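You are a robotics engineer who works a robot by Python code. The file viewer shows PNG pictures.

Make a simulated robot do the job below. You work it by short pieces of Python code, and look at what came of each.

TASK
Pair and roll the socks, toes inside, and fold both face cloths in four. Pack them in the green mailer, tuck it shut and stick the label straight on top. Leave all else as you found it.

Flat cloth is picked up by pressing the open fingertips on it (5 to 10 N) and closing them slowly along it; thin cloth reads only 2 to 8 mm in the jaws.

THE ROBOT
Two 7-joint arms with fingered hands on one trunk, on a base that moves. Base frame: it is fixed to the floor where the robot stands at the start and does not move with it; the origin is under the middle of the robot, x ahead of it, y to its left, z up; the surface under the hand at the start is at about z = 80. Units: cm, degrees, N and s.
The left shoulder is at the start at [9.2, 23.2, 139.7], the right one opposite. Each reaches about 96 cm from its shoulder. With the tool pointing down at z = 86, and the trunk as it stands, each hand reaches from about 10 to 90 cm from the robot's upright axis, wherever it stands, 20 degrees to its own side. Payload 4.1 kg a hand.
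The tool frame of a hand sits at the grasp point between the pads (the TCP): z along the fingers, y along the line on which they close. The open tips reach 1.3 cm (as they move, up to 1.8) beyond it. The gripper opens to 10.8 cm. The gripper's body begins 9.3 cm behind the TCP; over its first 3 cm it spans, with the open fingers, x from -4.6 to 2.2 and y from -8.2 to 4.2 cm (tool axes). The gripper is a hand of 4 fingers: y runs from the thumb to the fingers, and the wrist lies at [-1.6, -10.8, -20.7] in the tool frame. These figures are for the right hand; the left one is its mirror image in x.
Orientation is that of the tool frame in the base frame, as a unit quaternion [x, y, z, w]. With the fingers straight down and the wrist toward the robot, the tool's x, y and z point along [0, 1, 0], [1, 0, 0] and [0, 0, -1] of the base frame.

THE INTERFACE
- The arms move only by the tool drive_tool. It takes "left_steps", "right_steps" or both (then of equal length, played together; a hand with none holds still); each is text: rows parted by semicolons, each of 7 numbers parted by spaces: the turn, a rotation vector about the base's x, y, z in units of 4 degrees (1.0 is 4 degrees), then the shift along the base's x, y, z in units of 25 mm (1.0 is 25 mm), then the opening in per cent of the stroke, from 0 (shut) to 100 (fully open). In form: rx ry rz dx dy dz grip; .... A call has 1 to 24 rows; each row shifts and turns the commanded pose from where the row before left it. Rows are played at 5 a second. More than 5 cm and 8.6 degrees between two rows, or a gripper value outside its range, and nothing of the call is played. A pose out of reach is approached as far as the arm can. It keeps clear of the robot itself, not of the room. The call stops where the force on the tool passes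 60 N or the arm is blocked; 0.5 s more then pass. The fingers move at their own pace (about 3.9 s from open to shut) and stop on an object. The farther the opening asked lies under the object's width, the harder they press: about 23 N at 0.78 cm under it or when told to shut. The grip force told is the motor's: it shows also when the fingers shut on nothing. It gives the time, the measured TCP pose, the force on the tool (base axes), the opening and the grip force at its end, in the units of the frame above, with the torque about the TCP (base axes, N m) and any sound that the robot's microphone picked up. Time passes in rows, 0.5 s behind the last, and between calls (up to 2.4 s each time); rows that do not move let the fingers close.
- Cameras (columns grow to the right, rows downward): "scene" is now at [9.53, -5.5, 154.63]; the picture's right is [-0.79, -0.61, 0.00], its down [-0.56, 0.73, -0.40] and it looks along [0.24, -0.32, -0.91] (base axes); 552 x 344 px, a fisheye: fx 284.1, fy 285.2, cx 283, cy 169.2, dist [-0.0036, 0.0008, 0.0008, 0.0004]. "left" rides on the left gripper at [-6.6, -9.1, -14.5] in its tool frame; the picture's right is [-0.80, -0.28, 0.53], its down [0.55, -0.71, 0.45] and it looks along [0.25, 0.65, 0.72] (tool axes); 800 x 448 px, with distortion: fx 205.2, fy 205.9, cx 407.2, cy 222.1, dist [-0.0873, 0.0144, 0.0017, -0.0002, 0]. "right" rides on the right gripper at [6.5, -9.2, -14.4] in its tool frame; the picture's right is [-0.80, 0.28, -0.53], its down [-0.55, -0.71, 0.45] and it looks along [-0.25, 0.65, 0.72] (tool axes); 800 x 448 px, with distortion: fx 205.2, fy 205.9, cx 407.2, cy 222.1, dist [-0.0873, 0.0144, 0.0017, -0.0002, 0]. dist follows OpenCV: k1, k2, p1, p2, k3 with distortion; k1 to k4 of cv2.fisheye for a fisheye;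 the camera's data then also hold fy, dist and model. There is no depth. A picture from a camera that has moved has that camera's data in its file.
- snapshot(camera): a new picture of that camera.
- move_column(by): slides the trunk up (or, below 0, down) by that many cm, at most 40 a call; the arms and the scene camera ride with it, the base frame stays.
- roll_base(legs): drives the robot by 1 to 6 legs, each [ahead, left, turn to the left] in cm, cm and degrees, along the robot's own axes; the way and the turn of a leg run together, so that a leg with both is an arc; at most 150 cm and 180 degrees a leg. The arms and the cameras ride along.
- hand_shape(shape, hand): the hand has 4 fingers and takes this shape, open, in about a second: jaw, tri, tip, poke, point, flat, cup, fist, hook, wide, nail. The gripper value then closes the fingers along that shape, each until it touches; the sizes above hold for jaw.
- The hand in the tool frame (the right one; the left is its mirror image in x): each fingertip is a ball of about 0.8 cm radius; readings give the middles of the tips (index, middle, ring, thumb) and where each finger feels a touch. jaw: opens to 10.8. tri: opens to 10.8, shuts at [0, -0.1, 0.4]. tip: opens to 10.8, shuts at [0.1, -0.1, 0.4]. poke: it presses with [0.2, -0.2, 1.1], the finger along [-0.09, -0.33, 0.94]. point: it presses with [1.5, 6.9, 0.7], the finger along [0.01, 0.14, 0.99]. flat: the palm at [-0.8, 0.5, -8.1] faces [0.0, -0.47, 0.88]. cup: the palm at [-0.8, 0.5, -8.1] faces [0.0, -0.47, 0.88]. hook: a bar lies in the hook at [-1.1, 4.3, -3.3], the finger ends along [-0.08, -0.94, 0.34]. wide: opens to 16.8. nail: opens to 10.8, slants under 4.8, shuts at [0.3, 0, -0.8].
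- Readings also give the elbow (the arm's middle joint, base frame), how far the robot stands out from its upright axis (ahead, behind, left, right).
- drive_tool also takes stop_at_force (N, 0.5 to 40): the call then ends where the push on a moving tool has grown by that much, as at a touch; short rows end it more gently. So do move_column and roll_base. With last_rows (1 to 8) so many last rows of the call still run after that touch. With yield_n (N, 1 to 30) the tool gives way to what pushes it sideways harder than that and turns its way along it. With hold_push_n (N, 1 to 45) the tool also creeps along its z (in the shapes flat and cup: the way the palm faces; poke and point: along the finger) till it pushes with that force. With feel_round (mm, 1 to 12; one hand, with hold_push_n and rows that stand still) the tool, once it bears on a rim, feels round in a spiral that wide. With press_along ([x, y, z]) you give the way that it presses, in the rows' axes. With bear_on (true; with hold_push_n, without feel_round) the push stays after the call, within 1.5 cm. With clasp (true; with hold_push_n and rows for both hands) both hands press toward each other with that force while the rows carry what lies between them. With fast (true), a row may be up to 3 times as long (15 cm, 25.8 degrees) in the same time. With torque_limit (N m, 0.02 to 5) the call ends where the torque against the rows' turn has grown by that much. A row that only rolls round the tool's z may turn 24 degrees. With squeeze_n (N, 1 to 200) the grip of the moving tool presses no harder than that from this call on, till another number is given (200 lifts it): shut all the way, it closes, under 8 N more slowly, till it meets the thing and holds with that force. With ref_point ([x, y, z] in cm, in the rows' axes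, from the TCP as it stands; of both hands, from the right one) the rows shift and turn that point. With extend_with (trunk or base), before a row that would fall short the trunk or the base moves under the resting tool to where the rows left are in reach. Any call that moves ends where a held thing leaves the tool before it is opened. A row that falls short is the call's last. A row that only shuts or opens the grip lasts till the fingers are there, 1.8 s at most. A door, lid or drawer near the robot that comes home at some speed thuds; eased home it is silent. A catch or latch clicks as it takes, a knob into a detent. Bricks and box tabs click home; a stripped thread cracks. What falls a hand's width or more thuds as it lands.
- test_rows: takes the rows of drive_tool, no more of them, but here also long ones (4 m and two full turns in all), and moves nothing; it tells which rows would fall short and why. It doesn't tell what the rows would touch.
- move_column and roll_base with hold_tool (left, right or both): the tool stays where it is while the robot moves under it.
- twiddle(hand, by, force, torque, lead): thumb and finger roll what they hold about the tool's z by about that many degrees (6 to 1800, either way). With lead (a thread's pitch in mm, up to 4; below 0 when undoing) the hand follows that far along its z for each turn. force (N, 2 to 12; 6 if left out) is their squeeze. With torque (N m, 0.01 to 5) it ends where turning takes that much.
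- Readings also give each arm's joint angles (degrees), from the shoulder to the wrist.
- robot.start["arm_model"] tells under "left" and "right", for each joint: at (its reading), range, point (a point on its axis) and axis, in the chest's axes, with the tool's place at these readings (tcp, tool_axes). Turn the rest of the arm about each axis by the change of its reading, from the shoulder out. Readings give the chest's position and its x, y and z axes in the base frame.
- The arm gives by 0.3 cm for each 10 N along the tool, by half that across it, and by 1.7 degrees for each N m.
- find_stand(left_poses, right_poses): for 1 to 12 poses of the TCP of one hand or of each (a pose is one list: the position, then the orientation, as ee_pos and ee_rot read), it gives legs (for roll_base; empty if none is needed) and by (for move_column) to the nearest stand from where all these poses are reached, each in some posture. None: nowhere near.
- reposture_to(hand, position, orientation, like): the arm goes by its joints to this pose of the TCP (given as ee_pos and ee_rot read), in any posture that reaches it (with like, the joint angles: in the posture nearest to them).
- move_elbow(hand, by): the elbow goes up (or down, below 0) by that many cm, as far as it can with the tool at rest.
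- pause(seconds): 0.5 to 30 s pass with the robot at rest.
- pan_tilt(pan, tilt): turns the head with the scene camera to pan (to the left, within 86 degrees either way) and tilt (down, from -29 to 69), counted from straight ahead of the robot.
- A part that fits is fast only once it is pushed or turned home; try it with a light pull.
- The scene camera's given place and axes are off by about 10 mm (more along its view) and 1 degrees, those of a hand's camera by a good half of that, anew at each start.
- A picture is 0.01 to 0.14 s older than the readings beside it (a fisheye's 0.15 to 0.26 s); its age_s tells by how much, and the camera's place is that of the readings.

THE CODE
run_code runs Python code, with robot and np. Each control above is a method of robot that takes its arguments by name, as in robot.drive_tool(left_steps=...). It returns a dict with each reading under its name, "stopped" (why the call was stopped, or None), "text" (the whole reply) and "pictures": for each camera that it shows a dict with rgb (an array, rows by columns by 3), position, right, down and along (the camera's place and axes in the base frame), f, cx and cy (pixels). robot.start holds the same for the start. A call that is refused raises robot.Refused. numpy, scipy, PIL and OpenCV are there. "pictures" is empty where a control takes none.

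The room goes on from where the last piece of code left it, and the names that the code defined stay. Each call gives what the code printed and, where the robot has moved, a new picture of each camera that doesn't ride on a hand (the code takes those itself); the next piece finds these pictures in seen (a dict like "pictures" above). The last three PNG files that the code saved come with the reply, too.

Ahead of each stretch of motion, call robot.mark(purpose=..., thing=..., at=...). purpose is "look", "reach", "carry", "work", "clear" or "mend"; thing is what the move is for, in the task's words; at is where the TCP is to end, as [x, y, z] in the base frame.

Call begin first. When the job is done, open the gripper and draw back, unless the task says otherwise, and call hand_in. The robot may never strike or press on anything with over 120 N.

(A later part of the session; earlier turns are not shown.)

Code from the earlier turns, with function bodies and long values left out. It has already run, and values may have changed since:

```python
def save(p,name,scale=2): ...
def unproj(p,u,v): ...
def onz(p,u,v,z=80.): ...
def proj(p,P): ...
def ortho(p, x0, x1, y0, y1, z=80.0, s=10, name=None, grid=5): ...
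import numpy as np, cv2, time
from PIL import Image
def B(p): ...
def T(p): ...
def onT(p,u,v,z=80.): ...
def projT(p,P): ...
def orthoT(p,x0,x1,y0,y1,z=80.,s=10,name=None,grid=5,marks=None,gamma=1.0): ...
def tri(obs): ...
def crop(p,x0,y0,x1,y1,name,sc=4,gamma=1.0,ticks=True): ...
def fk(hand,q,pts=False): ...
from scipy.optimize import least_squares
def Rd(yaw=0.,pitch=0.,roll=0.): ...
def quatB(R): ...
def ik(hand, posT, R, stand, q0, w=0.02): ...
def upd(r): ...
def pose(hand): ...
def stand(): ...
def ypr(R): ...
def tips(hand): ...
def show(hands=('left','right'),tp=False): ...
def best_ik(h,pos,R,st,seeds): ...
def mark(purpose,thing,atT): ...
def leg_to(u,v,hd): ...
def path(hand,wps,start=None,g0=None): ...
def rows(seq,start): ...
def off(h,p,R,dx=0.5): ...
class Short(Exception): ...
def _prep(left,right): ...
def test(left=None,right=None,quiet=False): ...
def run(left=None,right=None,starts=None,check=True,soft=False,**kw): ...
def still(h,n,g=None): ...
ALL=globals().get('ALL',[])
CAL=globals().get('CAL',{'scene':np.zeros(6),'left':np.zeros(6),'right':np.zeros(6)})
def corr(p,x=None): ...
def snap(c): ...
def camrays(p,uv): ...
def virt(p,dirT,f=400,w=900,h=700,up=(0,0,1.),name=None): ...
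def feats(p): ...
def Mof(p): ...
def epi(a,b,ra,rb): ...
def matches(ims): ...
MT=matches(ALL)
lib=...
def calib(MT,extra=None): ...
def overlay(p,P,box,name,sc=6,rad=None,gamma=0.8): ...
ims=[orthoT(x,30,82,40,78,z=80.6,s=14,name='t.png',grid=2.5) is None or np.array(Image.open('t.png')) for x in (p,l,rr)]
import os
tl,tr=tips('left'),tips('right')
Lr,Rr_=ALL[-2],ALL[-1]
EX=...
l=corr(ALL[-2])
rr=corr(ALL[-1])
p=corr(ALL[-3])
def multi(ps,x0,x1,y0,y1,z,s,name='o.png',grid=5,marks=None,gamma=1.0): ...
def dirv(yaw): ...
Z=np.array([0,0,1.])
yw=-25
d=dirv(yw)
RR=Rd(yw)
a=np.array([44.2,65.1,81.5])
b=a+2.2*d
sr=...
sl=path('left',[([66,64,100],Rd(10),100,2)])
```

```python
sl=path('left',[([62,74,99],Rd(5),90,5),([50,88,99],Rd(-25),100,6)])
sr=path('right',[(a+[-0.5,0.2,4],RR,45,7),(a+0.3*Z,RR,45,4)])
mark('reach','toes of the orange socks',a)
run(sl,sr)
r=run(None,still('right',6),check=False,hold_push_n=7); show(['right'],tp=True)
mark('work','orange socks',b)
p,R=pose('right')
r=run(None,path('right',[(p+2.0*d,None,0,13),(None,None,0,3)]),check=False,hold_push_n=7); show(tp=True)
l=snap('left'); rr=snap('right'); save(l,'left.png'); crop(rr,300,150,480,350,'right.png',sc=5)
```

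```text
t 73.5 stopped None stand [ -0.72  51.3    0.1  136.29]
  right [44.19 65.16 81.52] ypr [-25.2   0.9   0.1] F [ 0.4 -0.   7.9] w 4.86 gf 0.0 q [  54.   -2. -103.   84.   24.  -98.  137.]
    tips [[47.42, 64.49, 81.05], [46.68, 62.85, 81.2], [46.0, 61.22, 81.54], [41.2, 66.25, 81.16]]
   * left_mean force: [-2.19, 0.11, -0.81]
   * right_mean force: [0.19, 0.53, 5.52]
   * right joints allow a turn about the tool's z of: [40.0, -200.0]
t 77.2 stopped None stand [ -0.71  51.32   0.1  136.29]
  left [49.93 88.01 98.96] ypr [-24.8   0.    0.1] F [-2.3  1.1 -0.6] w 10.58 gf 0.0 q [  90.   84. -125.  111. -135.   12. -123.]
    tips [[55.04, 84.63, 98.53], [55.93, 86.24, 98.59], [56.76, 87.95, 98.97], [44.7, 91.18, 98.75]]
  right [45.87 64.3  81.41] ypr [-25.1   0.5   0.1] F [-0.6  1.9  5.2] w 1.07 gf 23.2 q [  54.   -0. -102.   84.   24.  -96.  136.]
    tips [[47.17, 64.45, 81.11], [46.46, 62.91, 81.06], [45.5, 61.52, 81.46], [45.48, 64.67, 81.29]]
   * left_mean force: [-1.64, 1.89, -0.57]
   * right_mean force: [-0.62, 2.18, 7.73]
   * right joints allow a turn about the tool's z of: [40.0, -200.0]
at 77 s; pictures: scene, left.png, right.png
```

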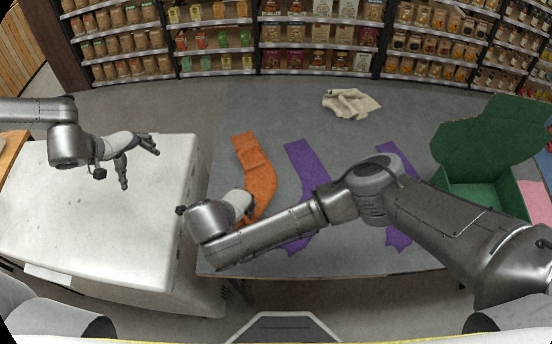

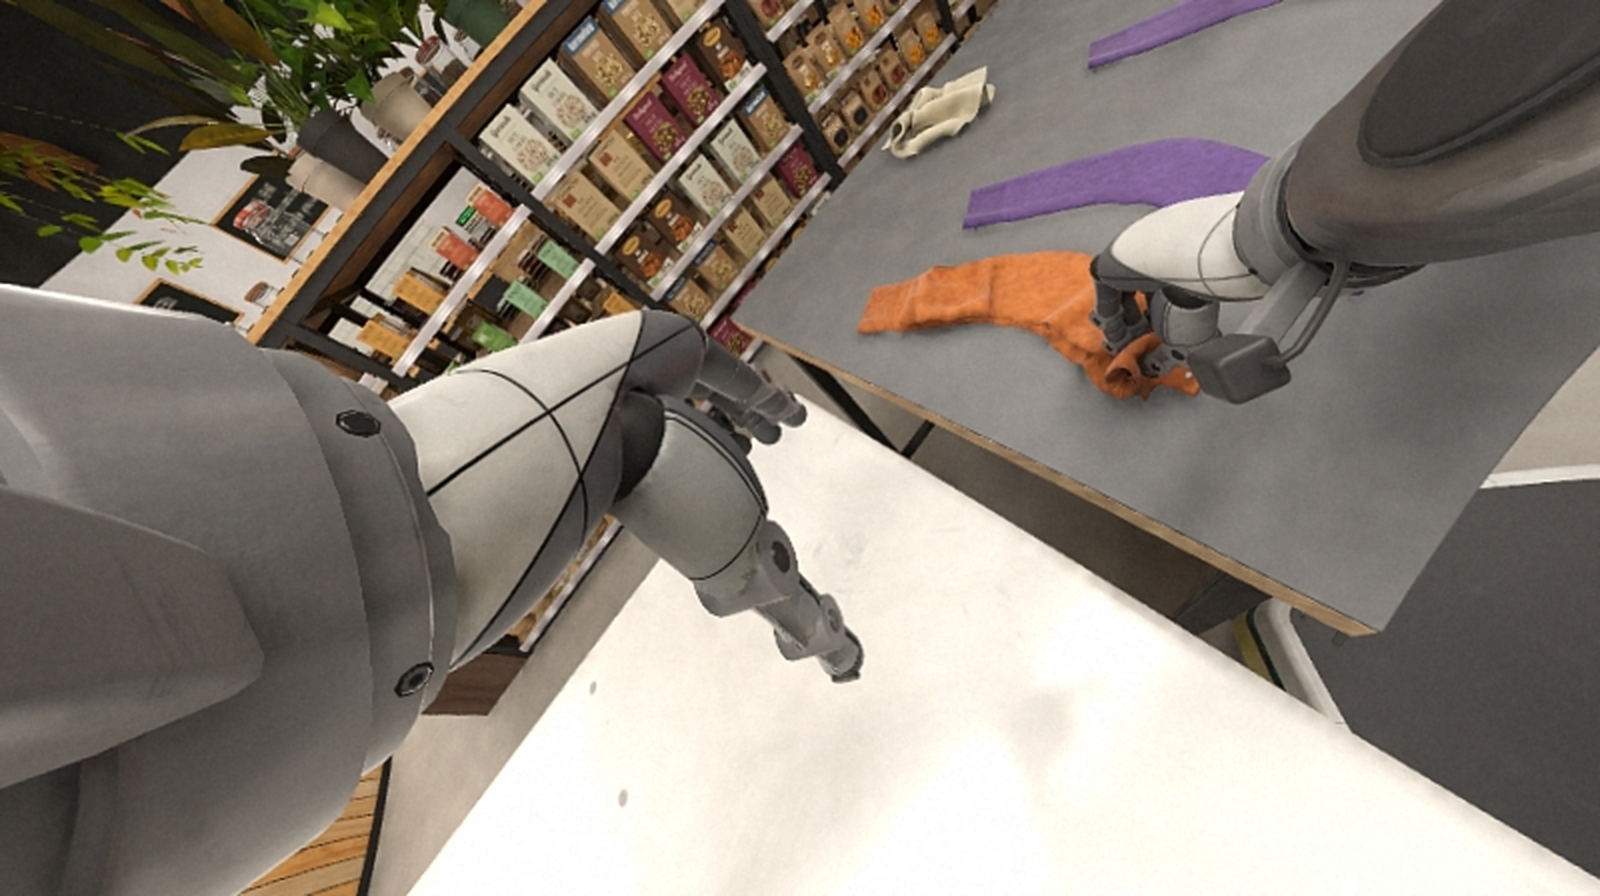

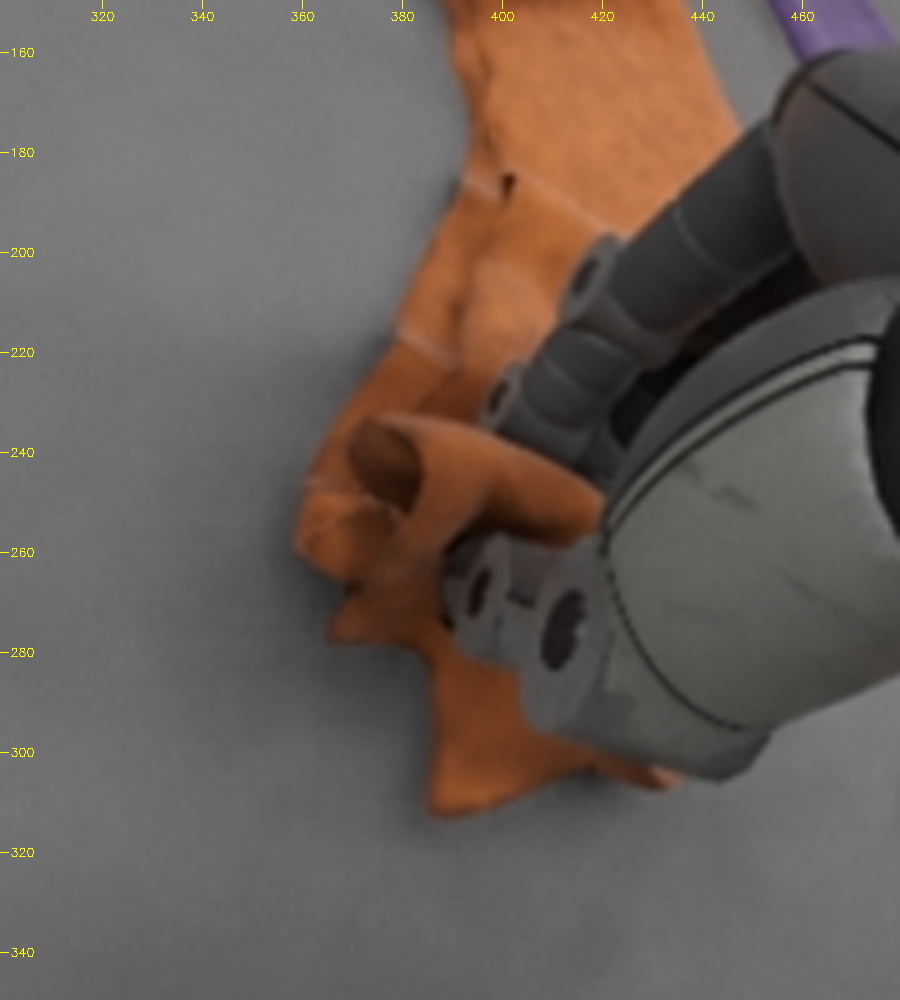

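```python
b,_=pose('right')
run(None,path('right',[(b+0.3*d+1.2*Z,Rd(yw,-8),0,3),(b+1.2*d+2.5*Z,Rd(yw,-35),0,6)])); show(['right'],tp=True)
l=snap('left'); rr=snap('right'); crop(l,500,110,660,230,'left.png',sc=7); crop(rr,280,150,480,380,'right.png',sc=4)
```

```text
t 79.5 stopped None stand [ -0.59  51.27   0.1  136.27]
  right [47.1  63.76 83.71] ypr [-25.2 -35.2   0.3] F [-0.4  1.8 -1.6] w 0.5 gf 22.3 q [ 54.  10. -83.  85.  52. -81. 113.]
    tips [[48.01, 64.16, 82.81], [47.23, 62.48, 82.86], [46.38, 61.14, 83.35], [46.74, 64.07, 83.9]]
   * right joints allow a turn about the tool's z of: [60.0, -70.0]
at 80 s; pictures: scene, left.png, right.png
```

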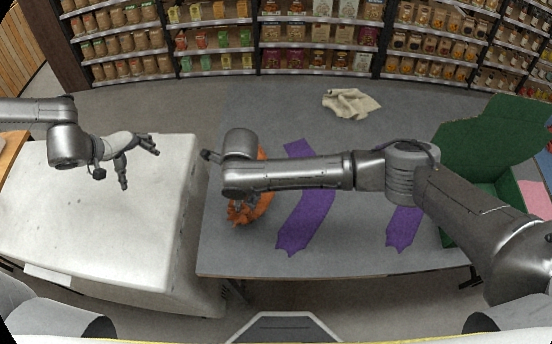

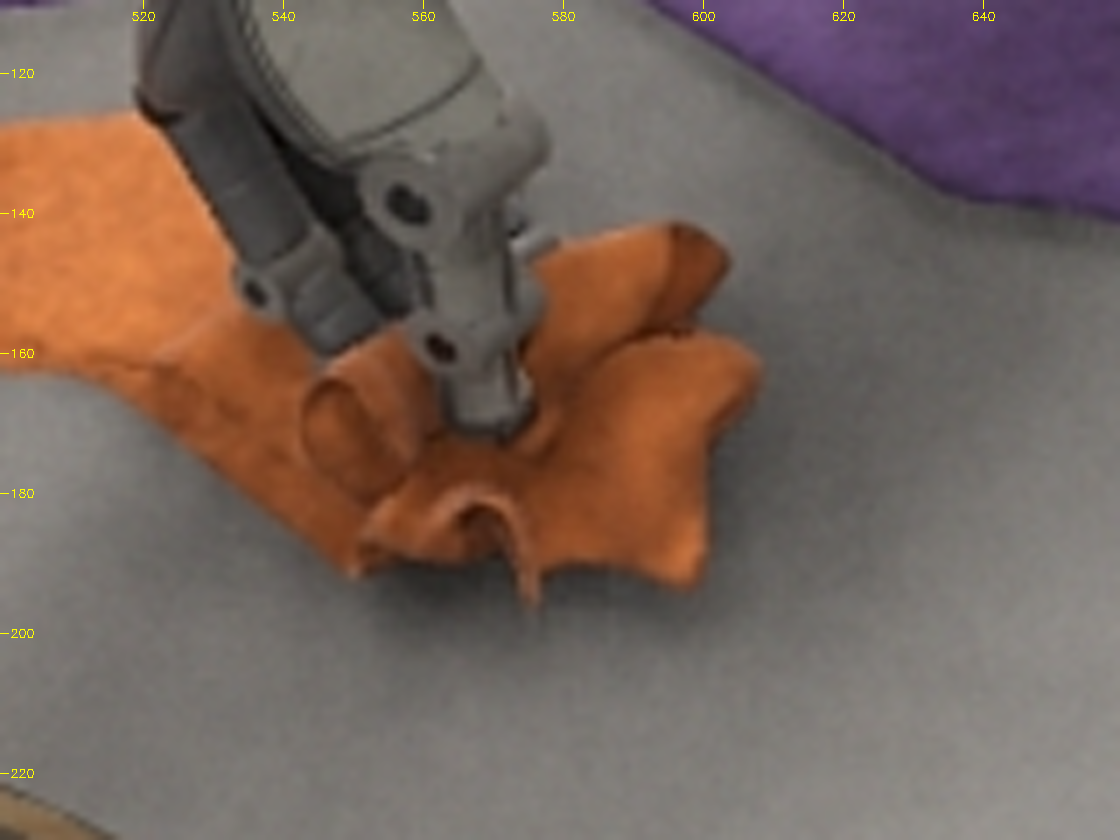

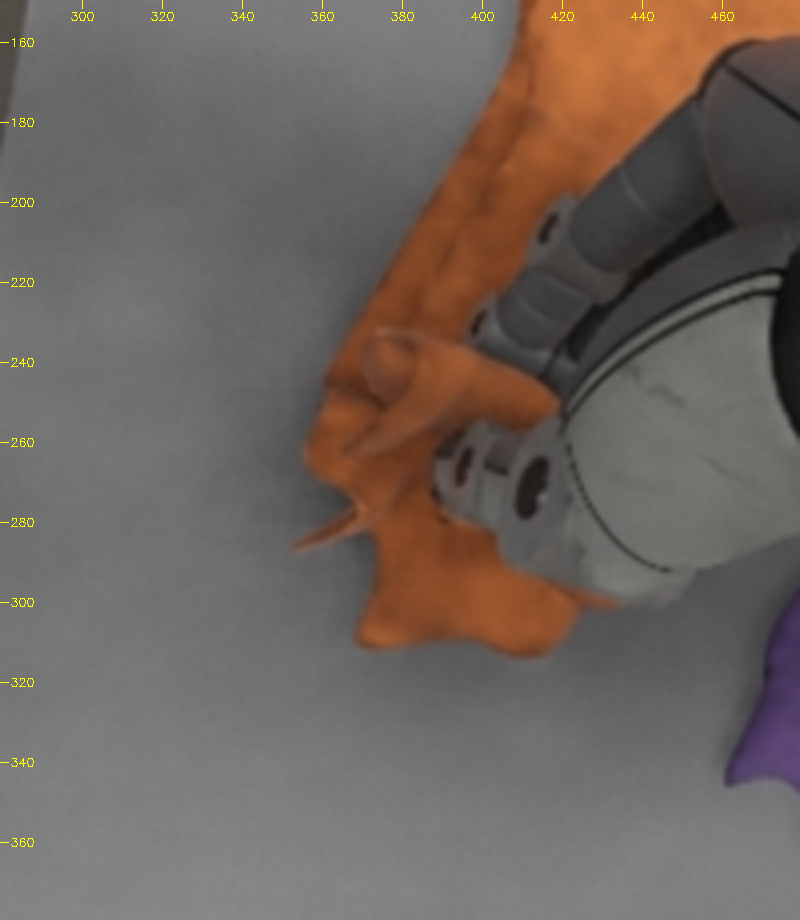

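```python
run(None,path('right',[(b+3.0*d+2.8*Z,Rd(yw,-55),0,4),(b+4.2*d+2.0*Z,Rd(yw,-72),0,4)])); show(['right'],tp=True)
l=snap('left'); rr=snap('right'); crop(l,470,110,630,230,'left.png',sc=7); crop(rr,280,150,480,380,'right.png',sc=4)
```

```text
t 81.8 stopped None stand [ -0.89  51.26   0.1  136.44]
  right [49.85 62.54 83.66] ypr [-24.8 -70.9  -0.2] F [-2.4 -4.3 17.4] w 0.08 gf 22.7 q [ 58.  -2. -68.  38.  90. -82.  68.]
    tips [[50.14, 63.4, 82.68], [49.31, 61.73, 82.93], [48.81, 60.0, 83.28], [49.6, 62.89, 84.15]]
   * right joints allow a turn about the tool's z of: [0.0, -60.0]
at 84 s; pictures: scene, left.png, right.png
```

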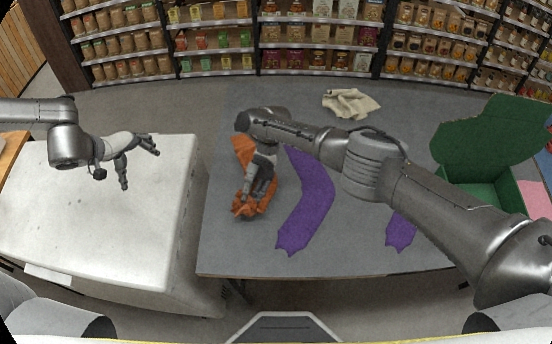

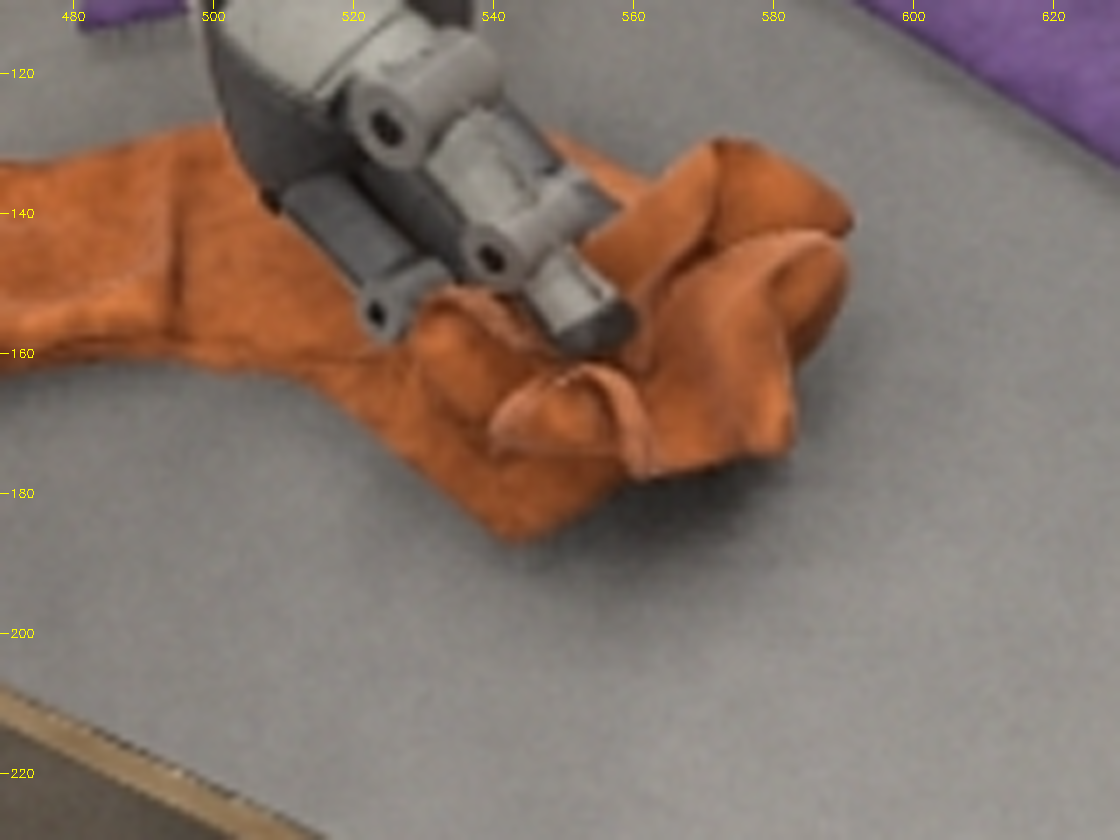

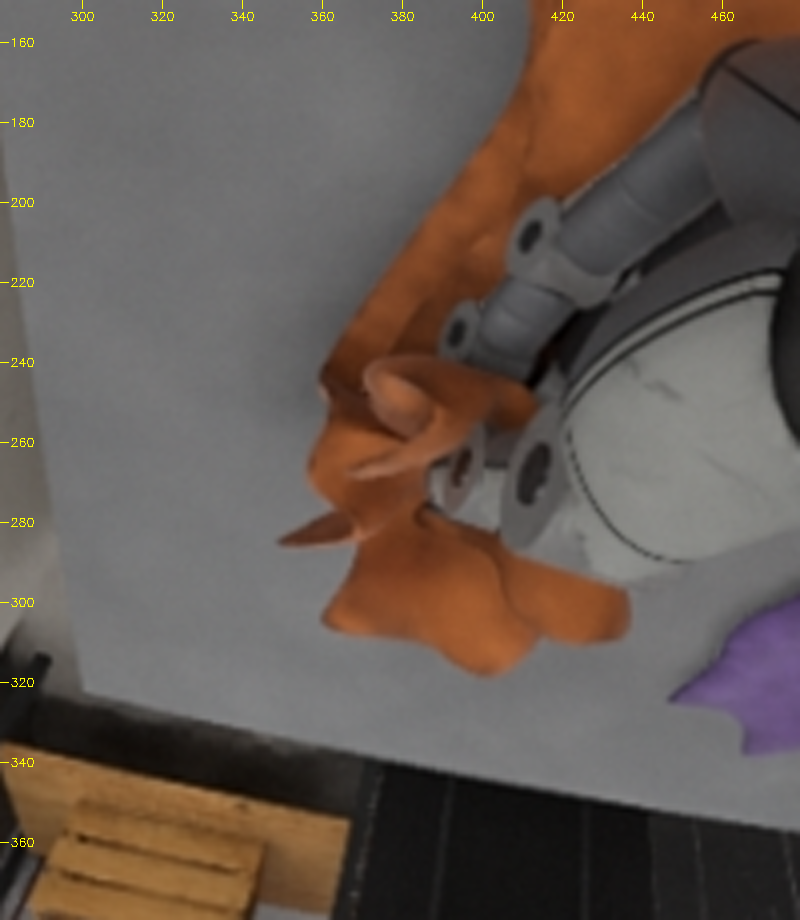

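```python
p,R=pose('right')
mark('clear','orange socks',p+5*d+6*Z)
run(None,path('right',[(p+0.9*Z,Rd(yw,-68),22,5),(p+4.5*d+1.2*Z,Rd(yw,-58),25,5),(p+6*d+6*Z,Rd(yw,-40),25,4)])); show(['right'],tp=True)
l=snap('left'); rr=snap('right'); crop(l,470,110,630,230,'left.png',sc=7); crop(rr,280,200,520,448,'right.png',sc=4)
```

```text
t 88.1 stopped None stand [ -0.56  51.27   0.1  136.26]
  right [55.11 59.89 89.39] ypr [-24.9 -41.1  -0.1] F [ 1.1 -0.4 -1.9] w 2.74 gf 0.1 q [ 63.  15. -77.  78.  68. -79. 100.]
    tips [[56.77, 60.05, 87.68], [55.99, 58.45, 87.77], [55.42, 56.8, 87.94], [53.38, 60.69, 90.59]]
   * right joints allow a turn about the tool's z of: [50.0, -110.0]
at 89 s; pictures: scene, left.png, right.png
```

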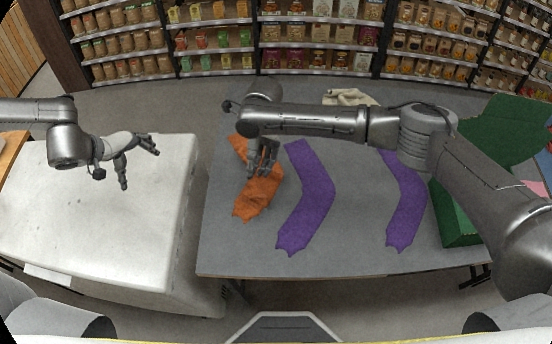

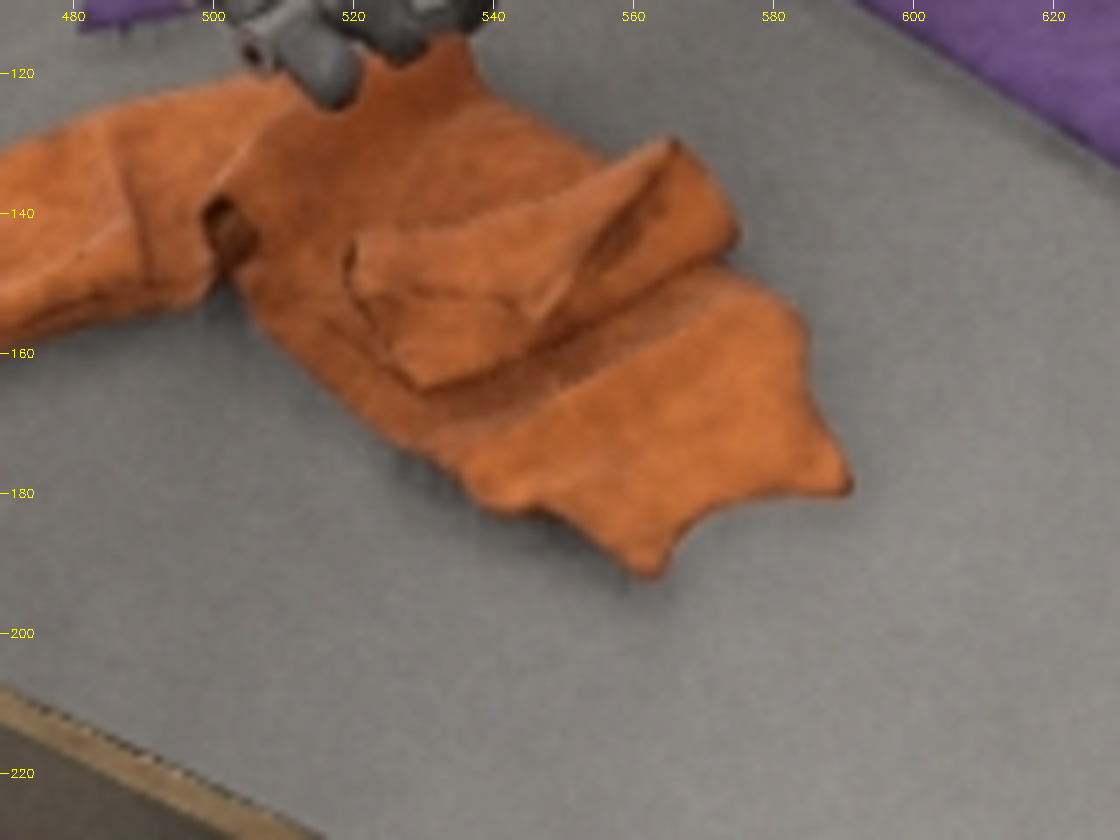

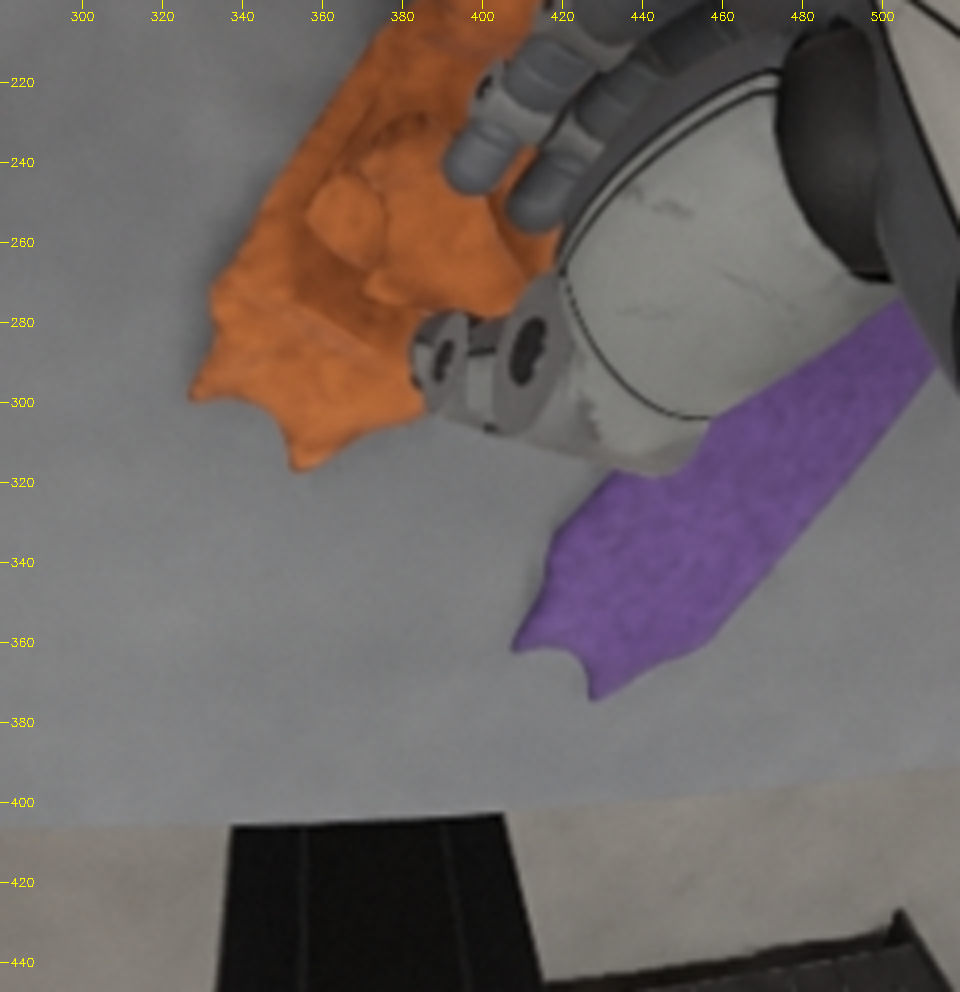

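```python
p=snap('scene')
multi((p,l,rr),35,82,48,76,81,19,grid=2.5)
virt(l,np.array([56,62,81])-T(l['position']),f=1500,w=1300,h=800,name='left.png');
```

```text
at 89 s; pictures: o.png, left.png
```

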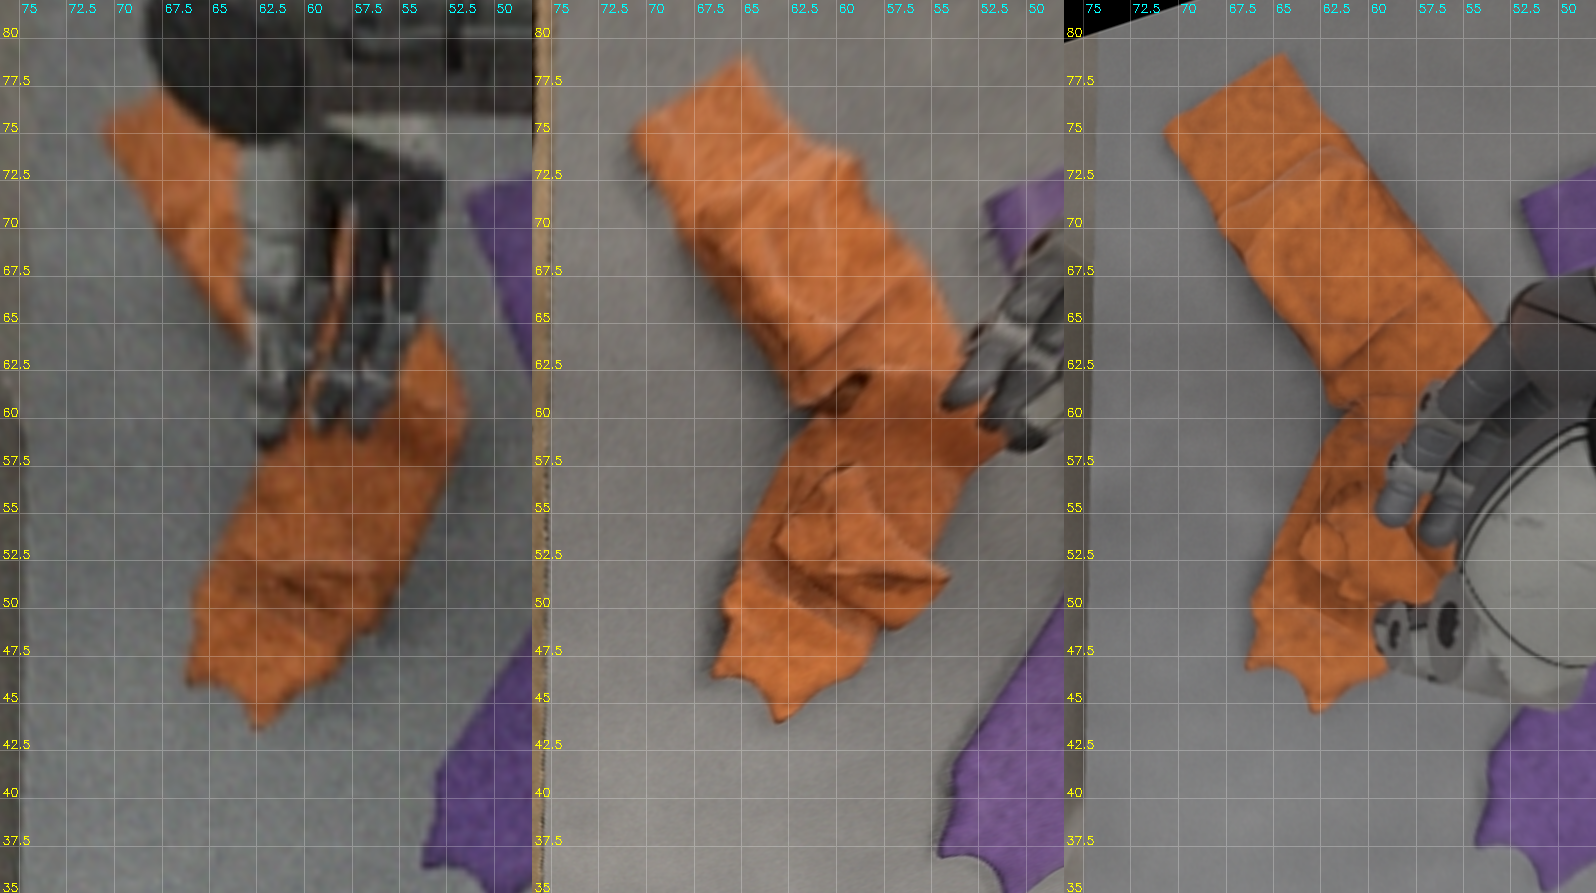

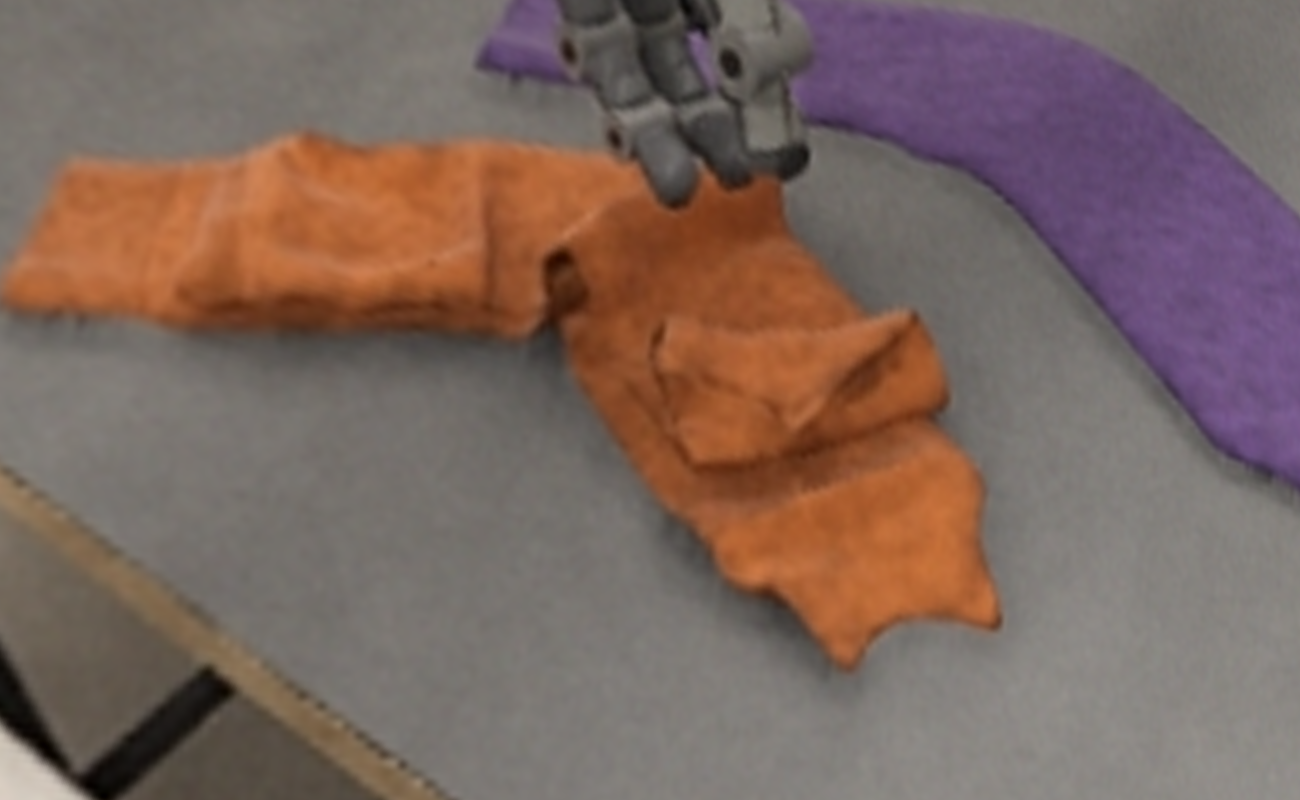

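```python
lib=r'''
def pinch_pose(h,th,fi,pitch=0.,dx=0.3):
    th=np.array([th[0],th[1],0.]); fi=np.array([fi[0],fi[1],0.]); s=np.linalg.norm(fi-th); yw=np.degrees(np.arctan2(fi[1]-th[1],fi[0]-th[0]))
    R=Rd(yw,pitch); c=off(h,(th+fi)/2,R,dx); g=(s-1.45)/0.108
    return c,yw,g
def sv(name,p,at,f=1500,w=1100,h=750,gamma=1.0):
    q=dict(p)
    if gamma!=1.0: q['rgb']=(255*(p['rgb']/255.)**gamma).astype(np.uint8)
    return virt(q,np.array(at,float)-T(p['position']),f=f,w=w,h=h,name=name)
'''
open('lib7.py','w').write(lib); exec(lib)
c,yw,g=pinch_pose('right',(46.5,63.7),(55.5,59.2)); d=dirv(yw); print(c,yw,g)
mark('mend','toes of the orange socks',c+81.5*Z)
run(None,path('right',[(c+87*Z,Rd(yw,-5),g,9),(c+81.7*Z,Rd(yw,1),g,5)]))
r=run(None,still('right',5),check=False,hold_push_n=7); show(['right'],tp=True)
p,R=pose('right')
r=run(None,path('right',[(p-3.0*d,Rd(yw,4),12,17),(None,None,12,2)]),check=False,hold_push_n=7); show(['right'],tp=True)
l=snap('left'); rr=snap('right'); sv('left.png',l,(52,62,81)); crop(rr,280,150,480,380,'right.png',sc=4)
```

```text
[51.13 61.72  0.  ] -26.56505117707799 79.74357313656532
t 93.4 stopped None stand [ -0.71  51.31   0.1  136.24]
  right [51.12 61.82 81.53] ypr [-26.1   1.6   0.1] F [-2.5  1.7  5.7] w 8.93 gf 0.1 q [  59.    3. -103.   81.   27.  -91.  135.]
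    tips [[56.09, 60.35, 81.3], [55.17, 58.67, 81.28], [54.45, 57.13, 81.64], [46.28, 63.47, 81.16]]
   * left_mean force: [-0.89, 1.95, -0.86]
   * right_mean force: [-1.61, 2.43, 3.7]
   * right joints allow a turn about the tool's z of: [50.0, -180.0]
t 97.7 stopped None stand [ -0.67  51.29   0.1  136.23]
  right [48.61 63.13 81.53] ypr [-26.6   3.8  -0. ] F [0.4 0.3 6.5] w 1.66 gf 15.0 q [  57.   -0. -104.   81.   26.  -96.  138.]
    tips [[50.34, 63.19, 81.32], [49.39, 61.63, 81.24], [48.47, 60.13, 81.47], [47.67, 63.67, 81.35]]
   * left_mean force: [-0.83, 1.98, -0.89]
   * right_mean force: [0.4, -0.23, 6.46]
   * right joints allow a turn about the tool's z of: [50.0, -200.0]
at 98 s; pictures: scene, left.png, right.png
```

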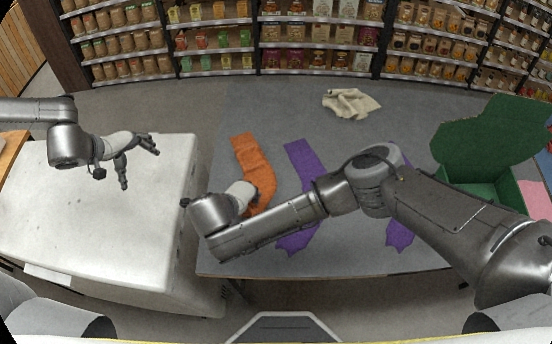

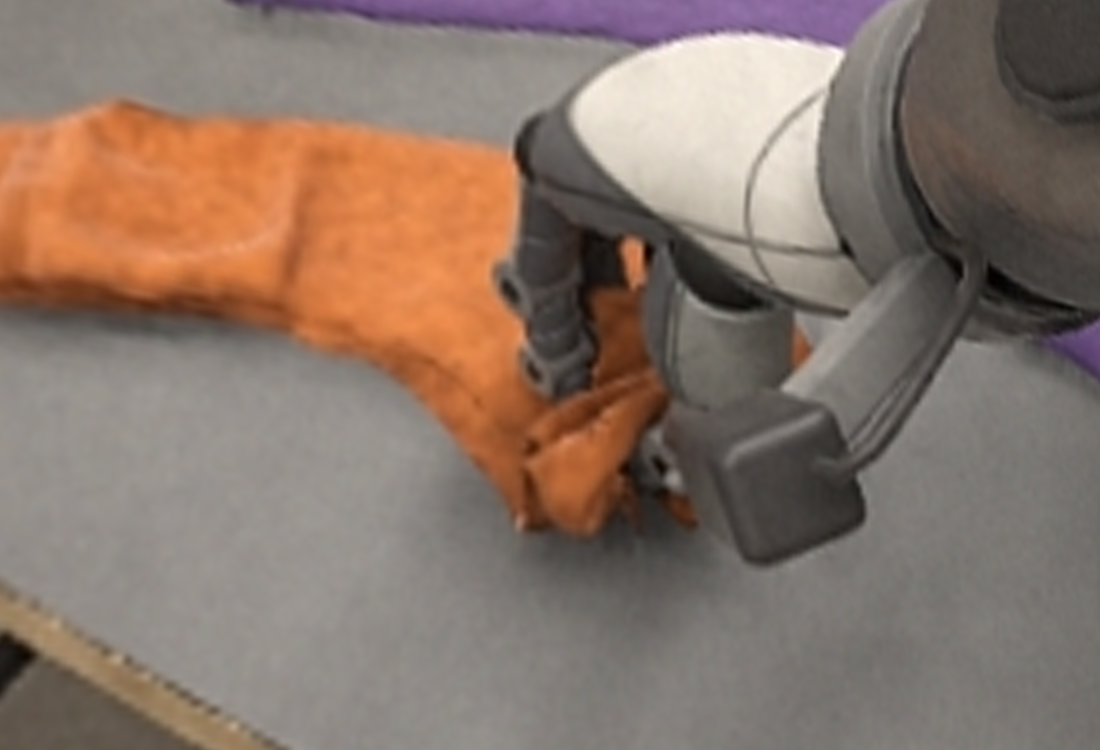

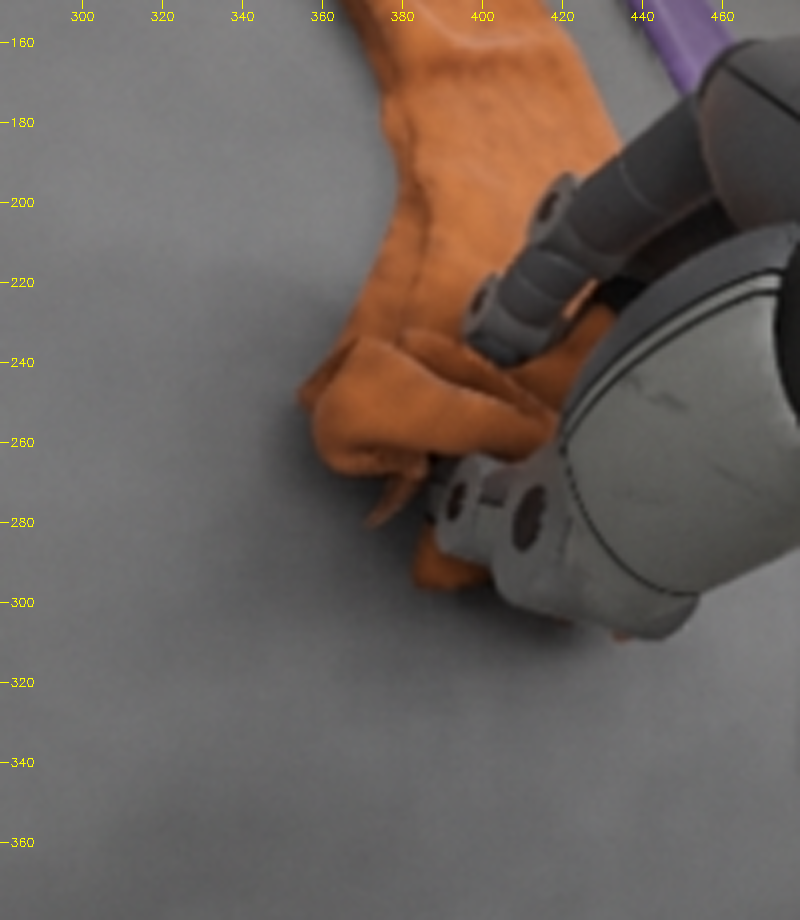

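```python
b,_=pose('right'); b[2]=81.5
mark('work','orange socks',b+6*d+2.7*Z)
run(None,path('right',[(None,None,6,2),(b+0.3*d+2.0*Z,Rd(yw,-8),6,3),(b+2.5*d+4*Z,Rd(yw,-35),6,5),(b+5.0*d+3.8*Z,Rd(yw,-55),6,4),(b+6.0*d+2.8*Z,Rd(yw,-66),6,3)])); show(['right'],tp=True)
l=snap('left'); rr=snap('right'); sv('left.png',l,(54,62,81)); crop(rr,280,150,480,380,'right.png',sc=4)
```

```text
t 105.2 stopped None stand [ -0.56  51.27   0.1  136.37]
  right [53.96 60.34 84.06] ypr [-26.6 -66.3  -0.5] F [ 0.8  0.  -2. ] w 0.66 gf 0.0 q [ 61.  -0. -67.  36.  88. -82.  67.]
    tips [[54.48, 61.09, 82.87], [53.49, 59.59, 82.83], [53.18, 57.71, 83.03], [53.18, 60.84, 85.14]]
   * right joints allow a turn about the tool's z of: [0.0, -60.0]
at 106 s; pictures: scene, left.png, right.png
```

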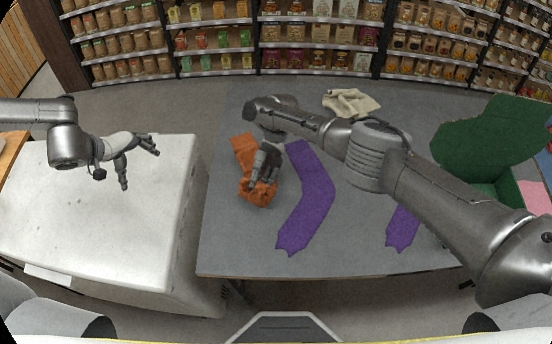

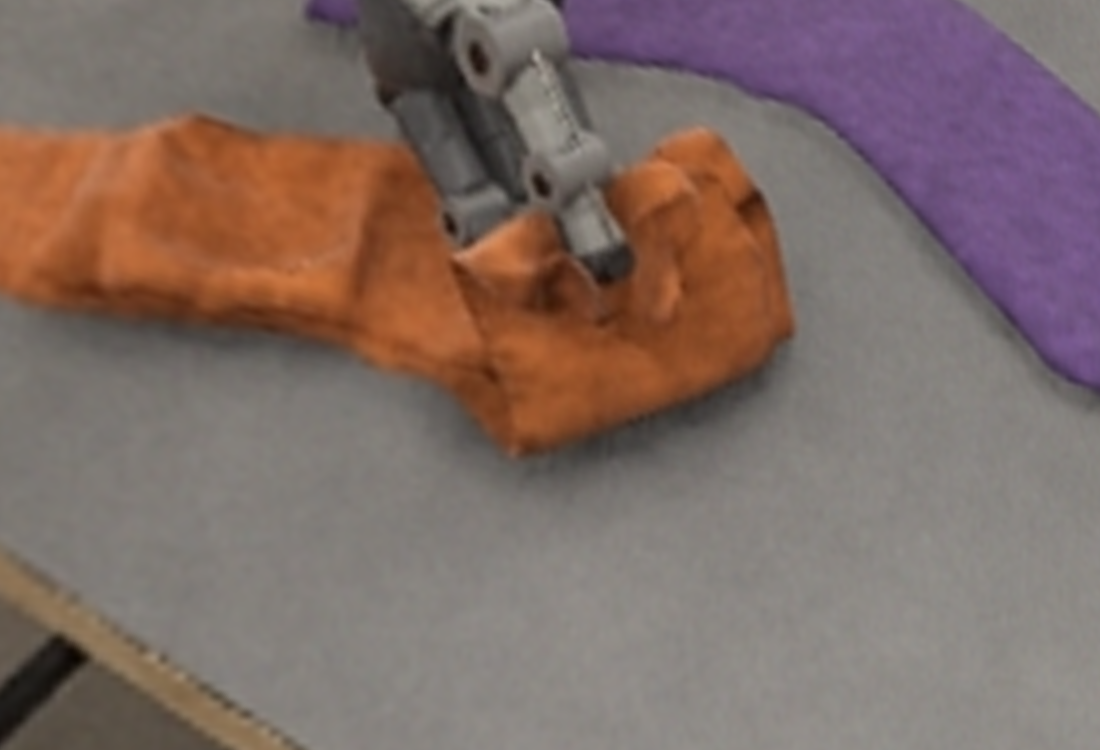

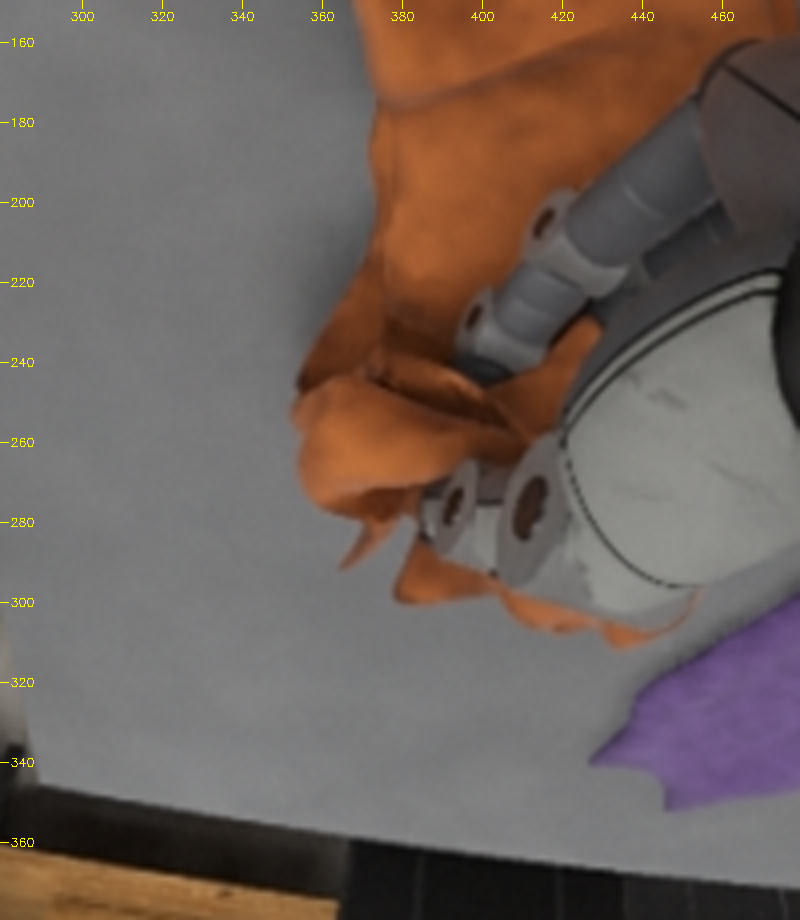

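```python
p,R=pose('right')
mark('clear','orange socks',p+6*d+6*Z)
run(None,path('right',[(p+0.9*Z+0.3*d,Rd(yw,-64),25,5),(p+4.5*d+1.3*Z,Rd(yw,-55),25,5),(p+6*d+6*Z,Rd(yw,-40),25,4)])); show(['right'],tp=True)
l=snap('left'); rr=snap('right'); sv('left.png',l,(55,62,81)); sv('right.png',rr,(53,61,81),f=1000)
multi((snap('scene'),l,rr),40,82,48,76,82,19,grid=2.5)
```

```text
t 109.4 stopped None stand [ -0.56  51.25   0.1  136.2 ]
  right [59.23 57.69 90.08] ypr [-26.6 -40.1   0.3] F [ 0.6  0.7 -1.4] w 2.69 gf 0.1 q [ 65.  16. -77.  73.  70. -78.  96.]
    tips [[60.77, 57.93, 88.31], [59.93, 56.23, 88.4], [59.55, 54.52, 88.6], [57.49, 58.41, 91.29]]
   * right joints allow a turn about the tool's z of: [40.0, -100.0]
at 109 s; pictures: scene, left.png, right.png, o.png
```

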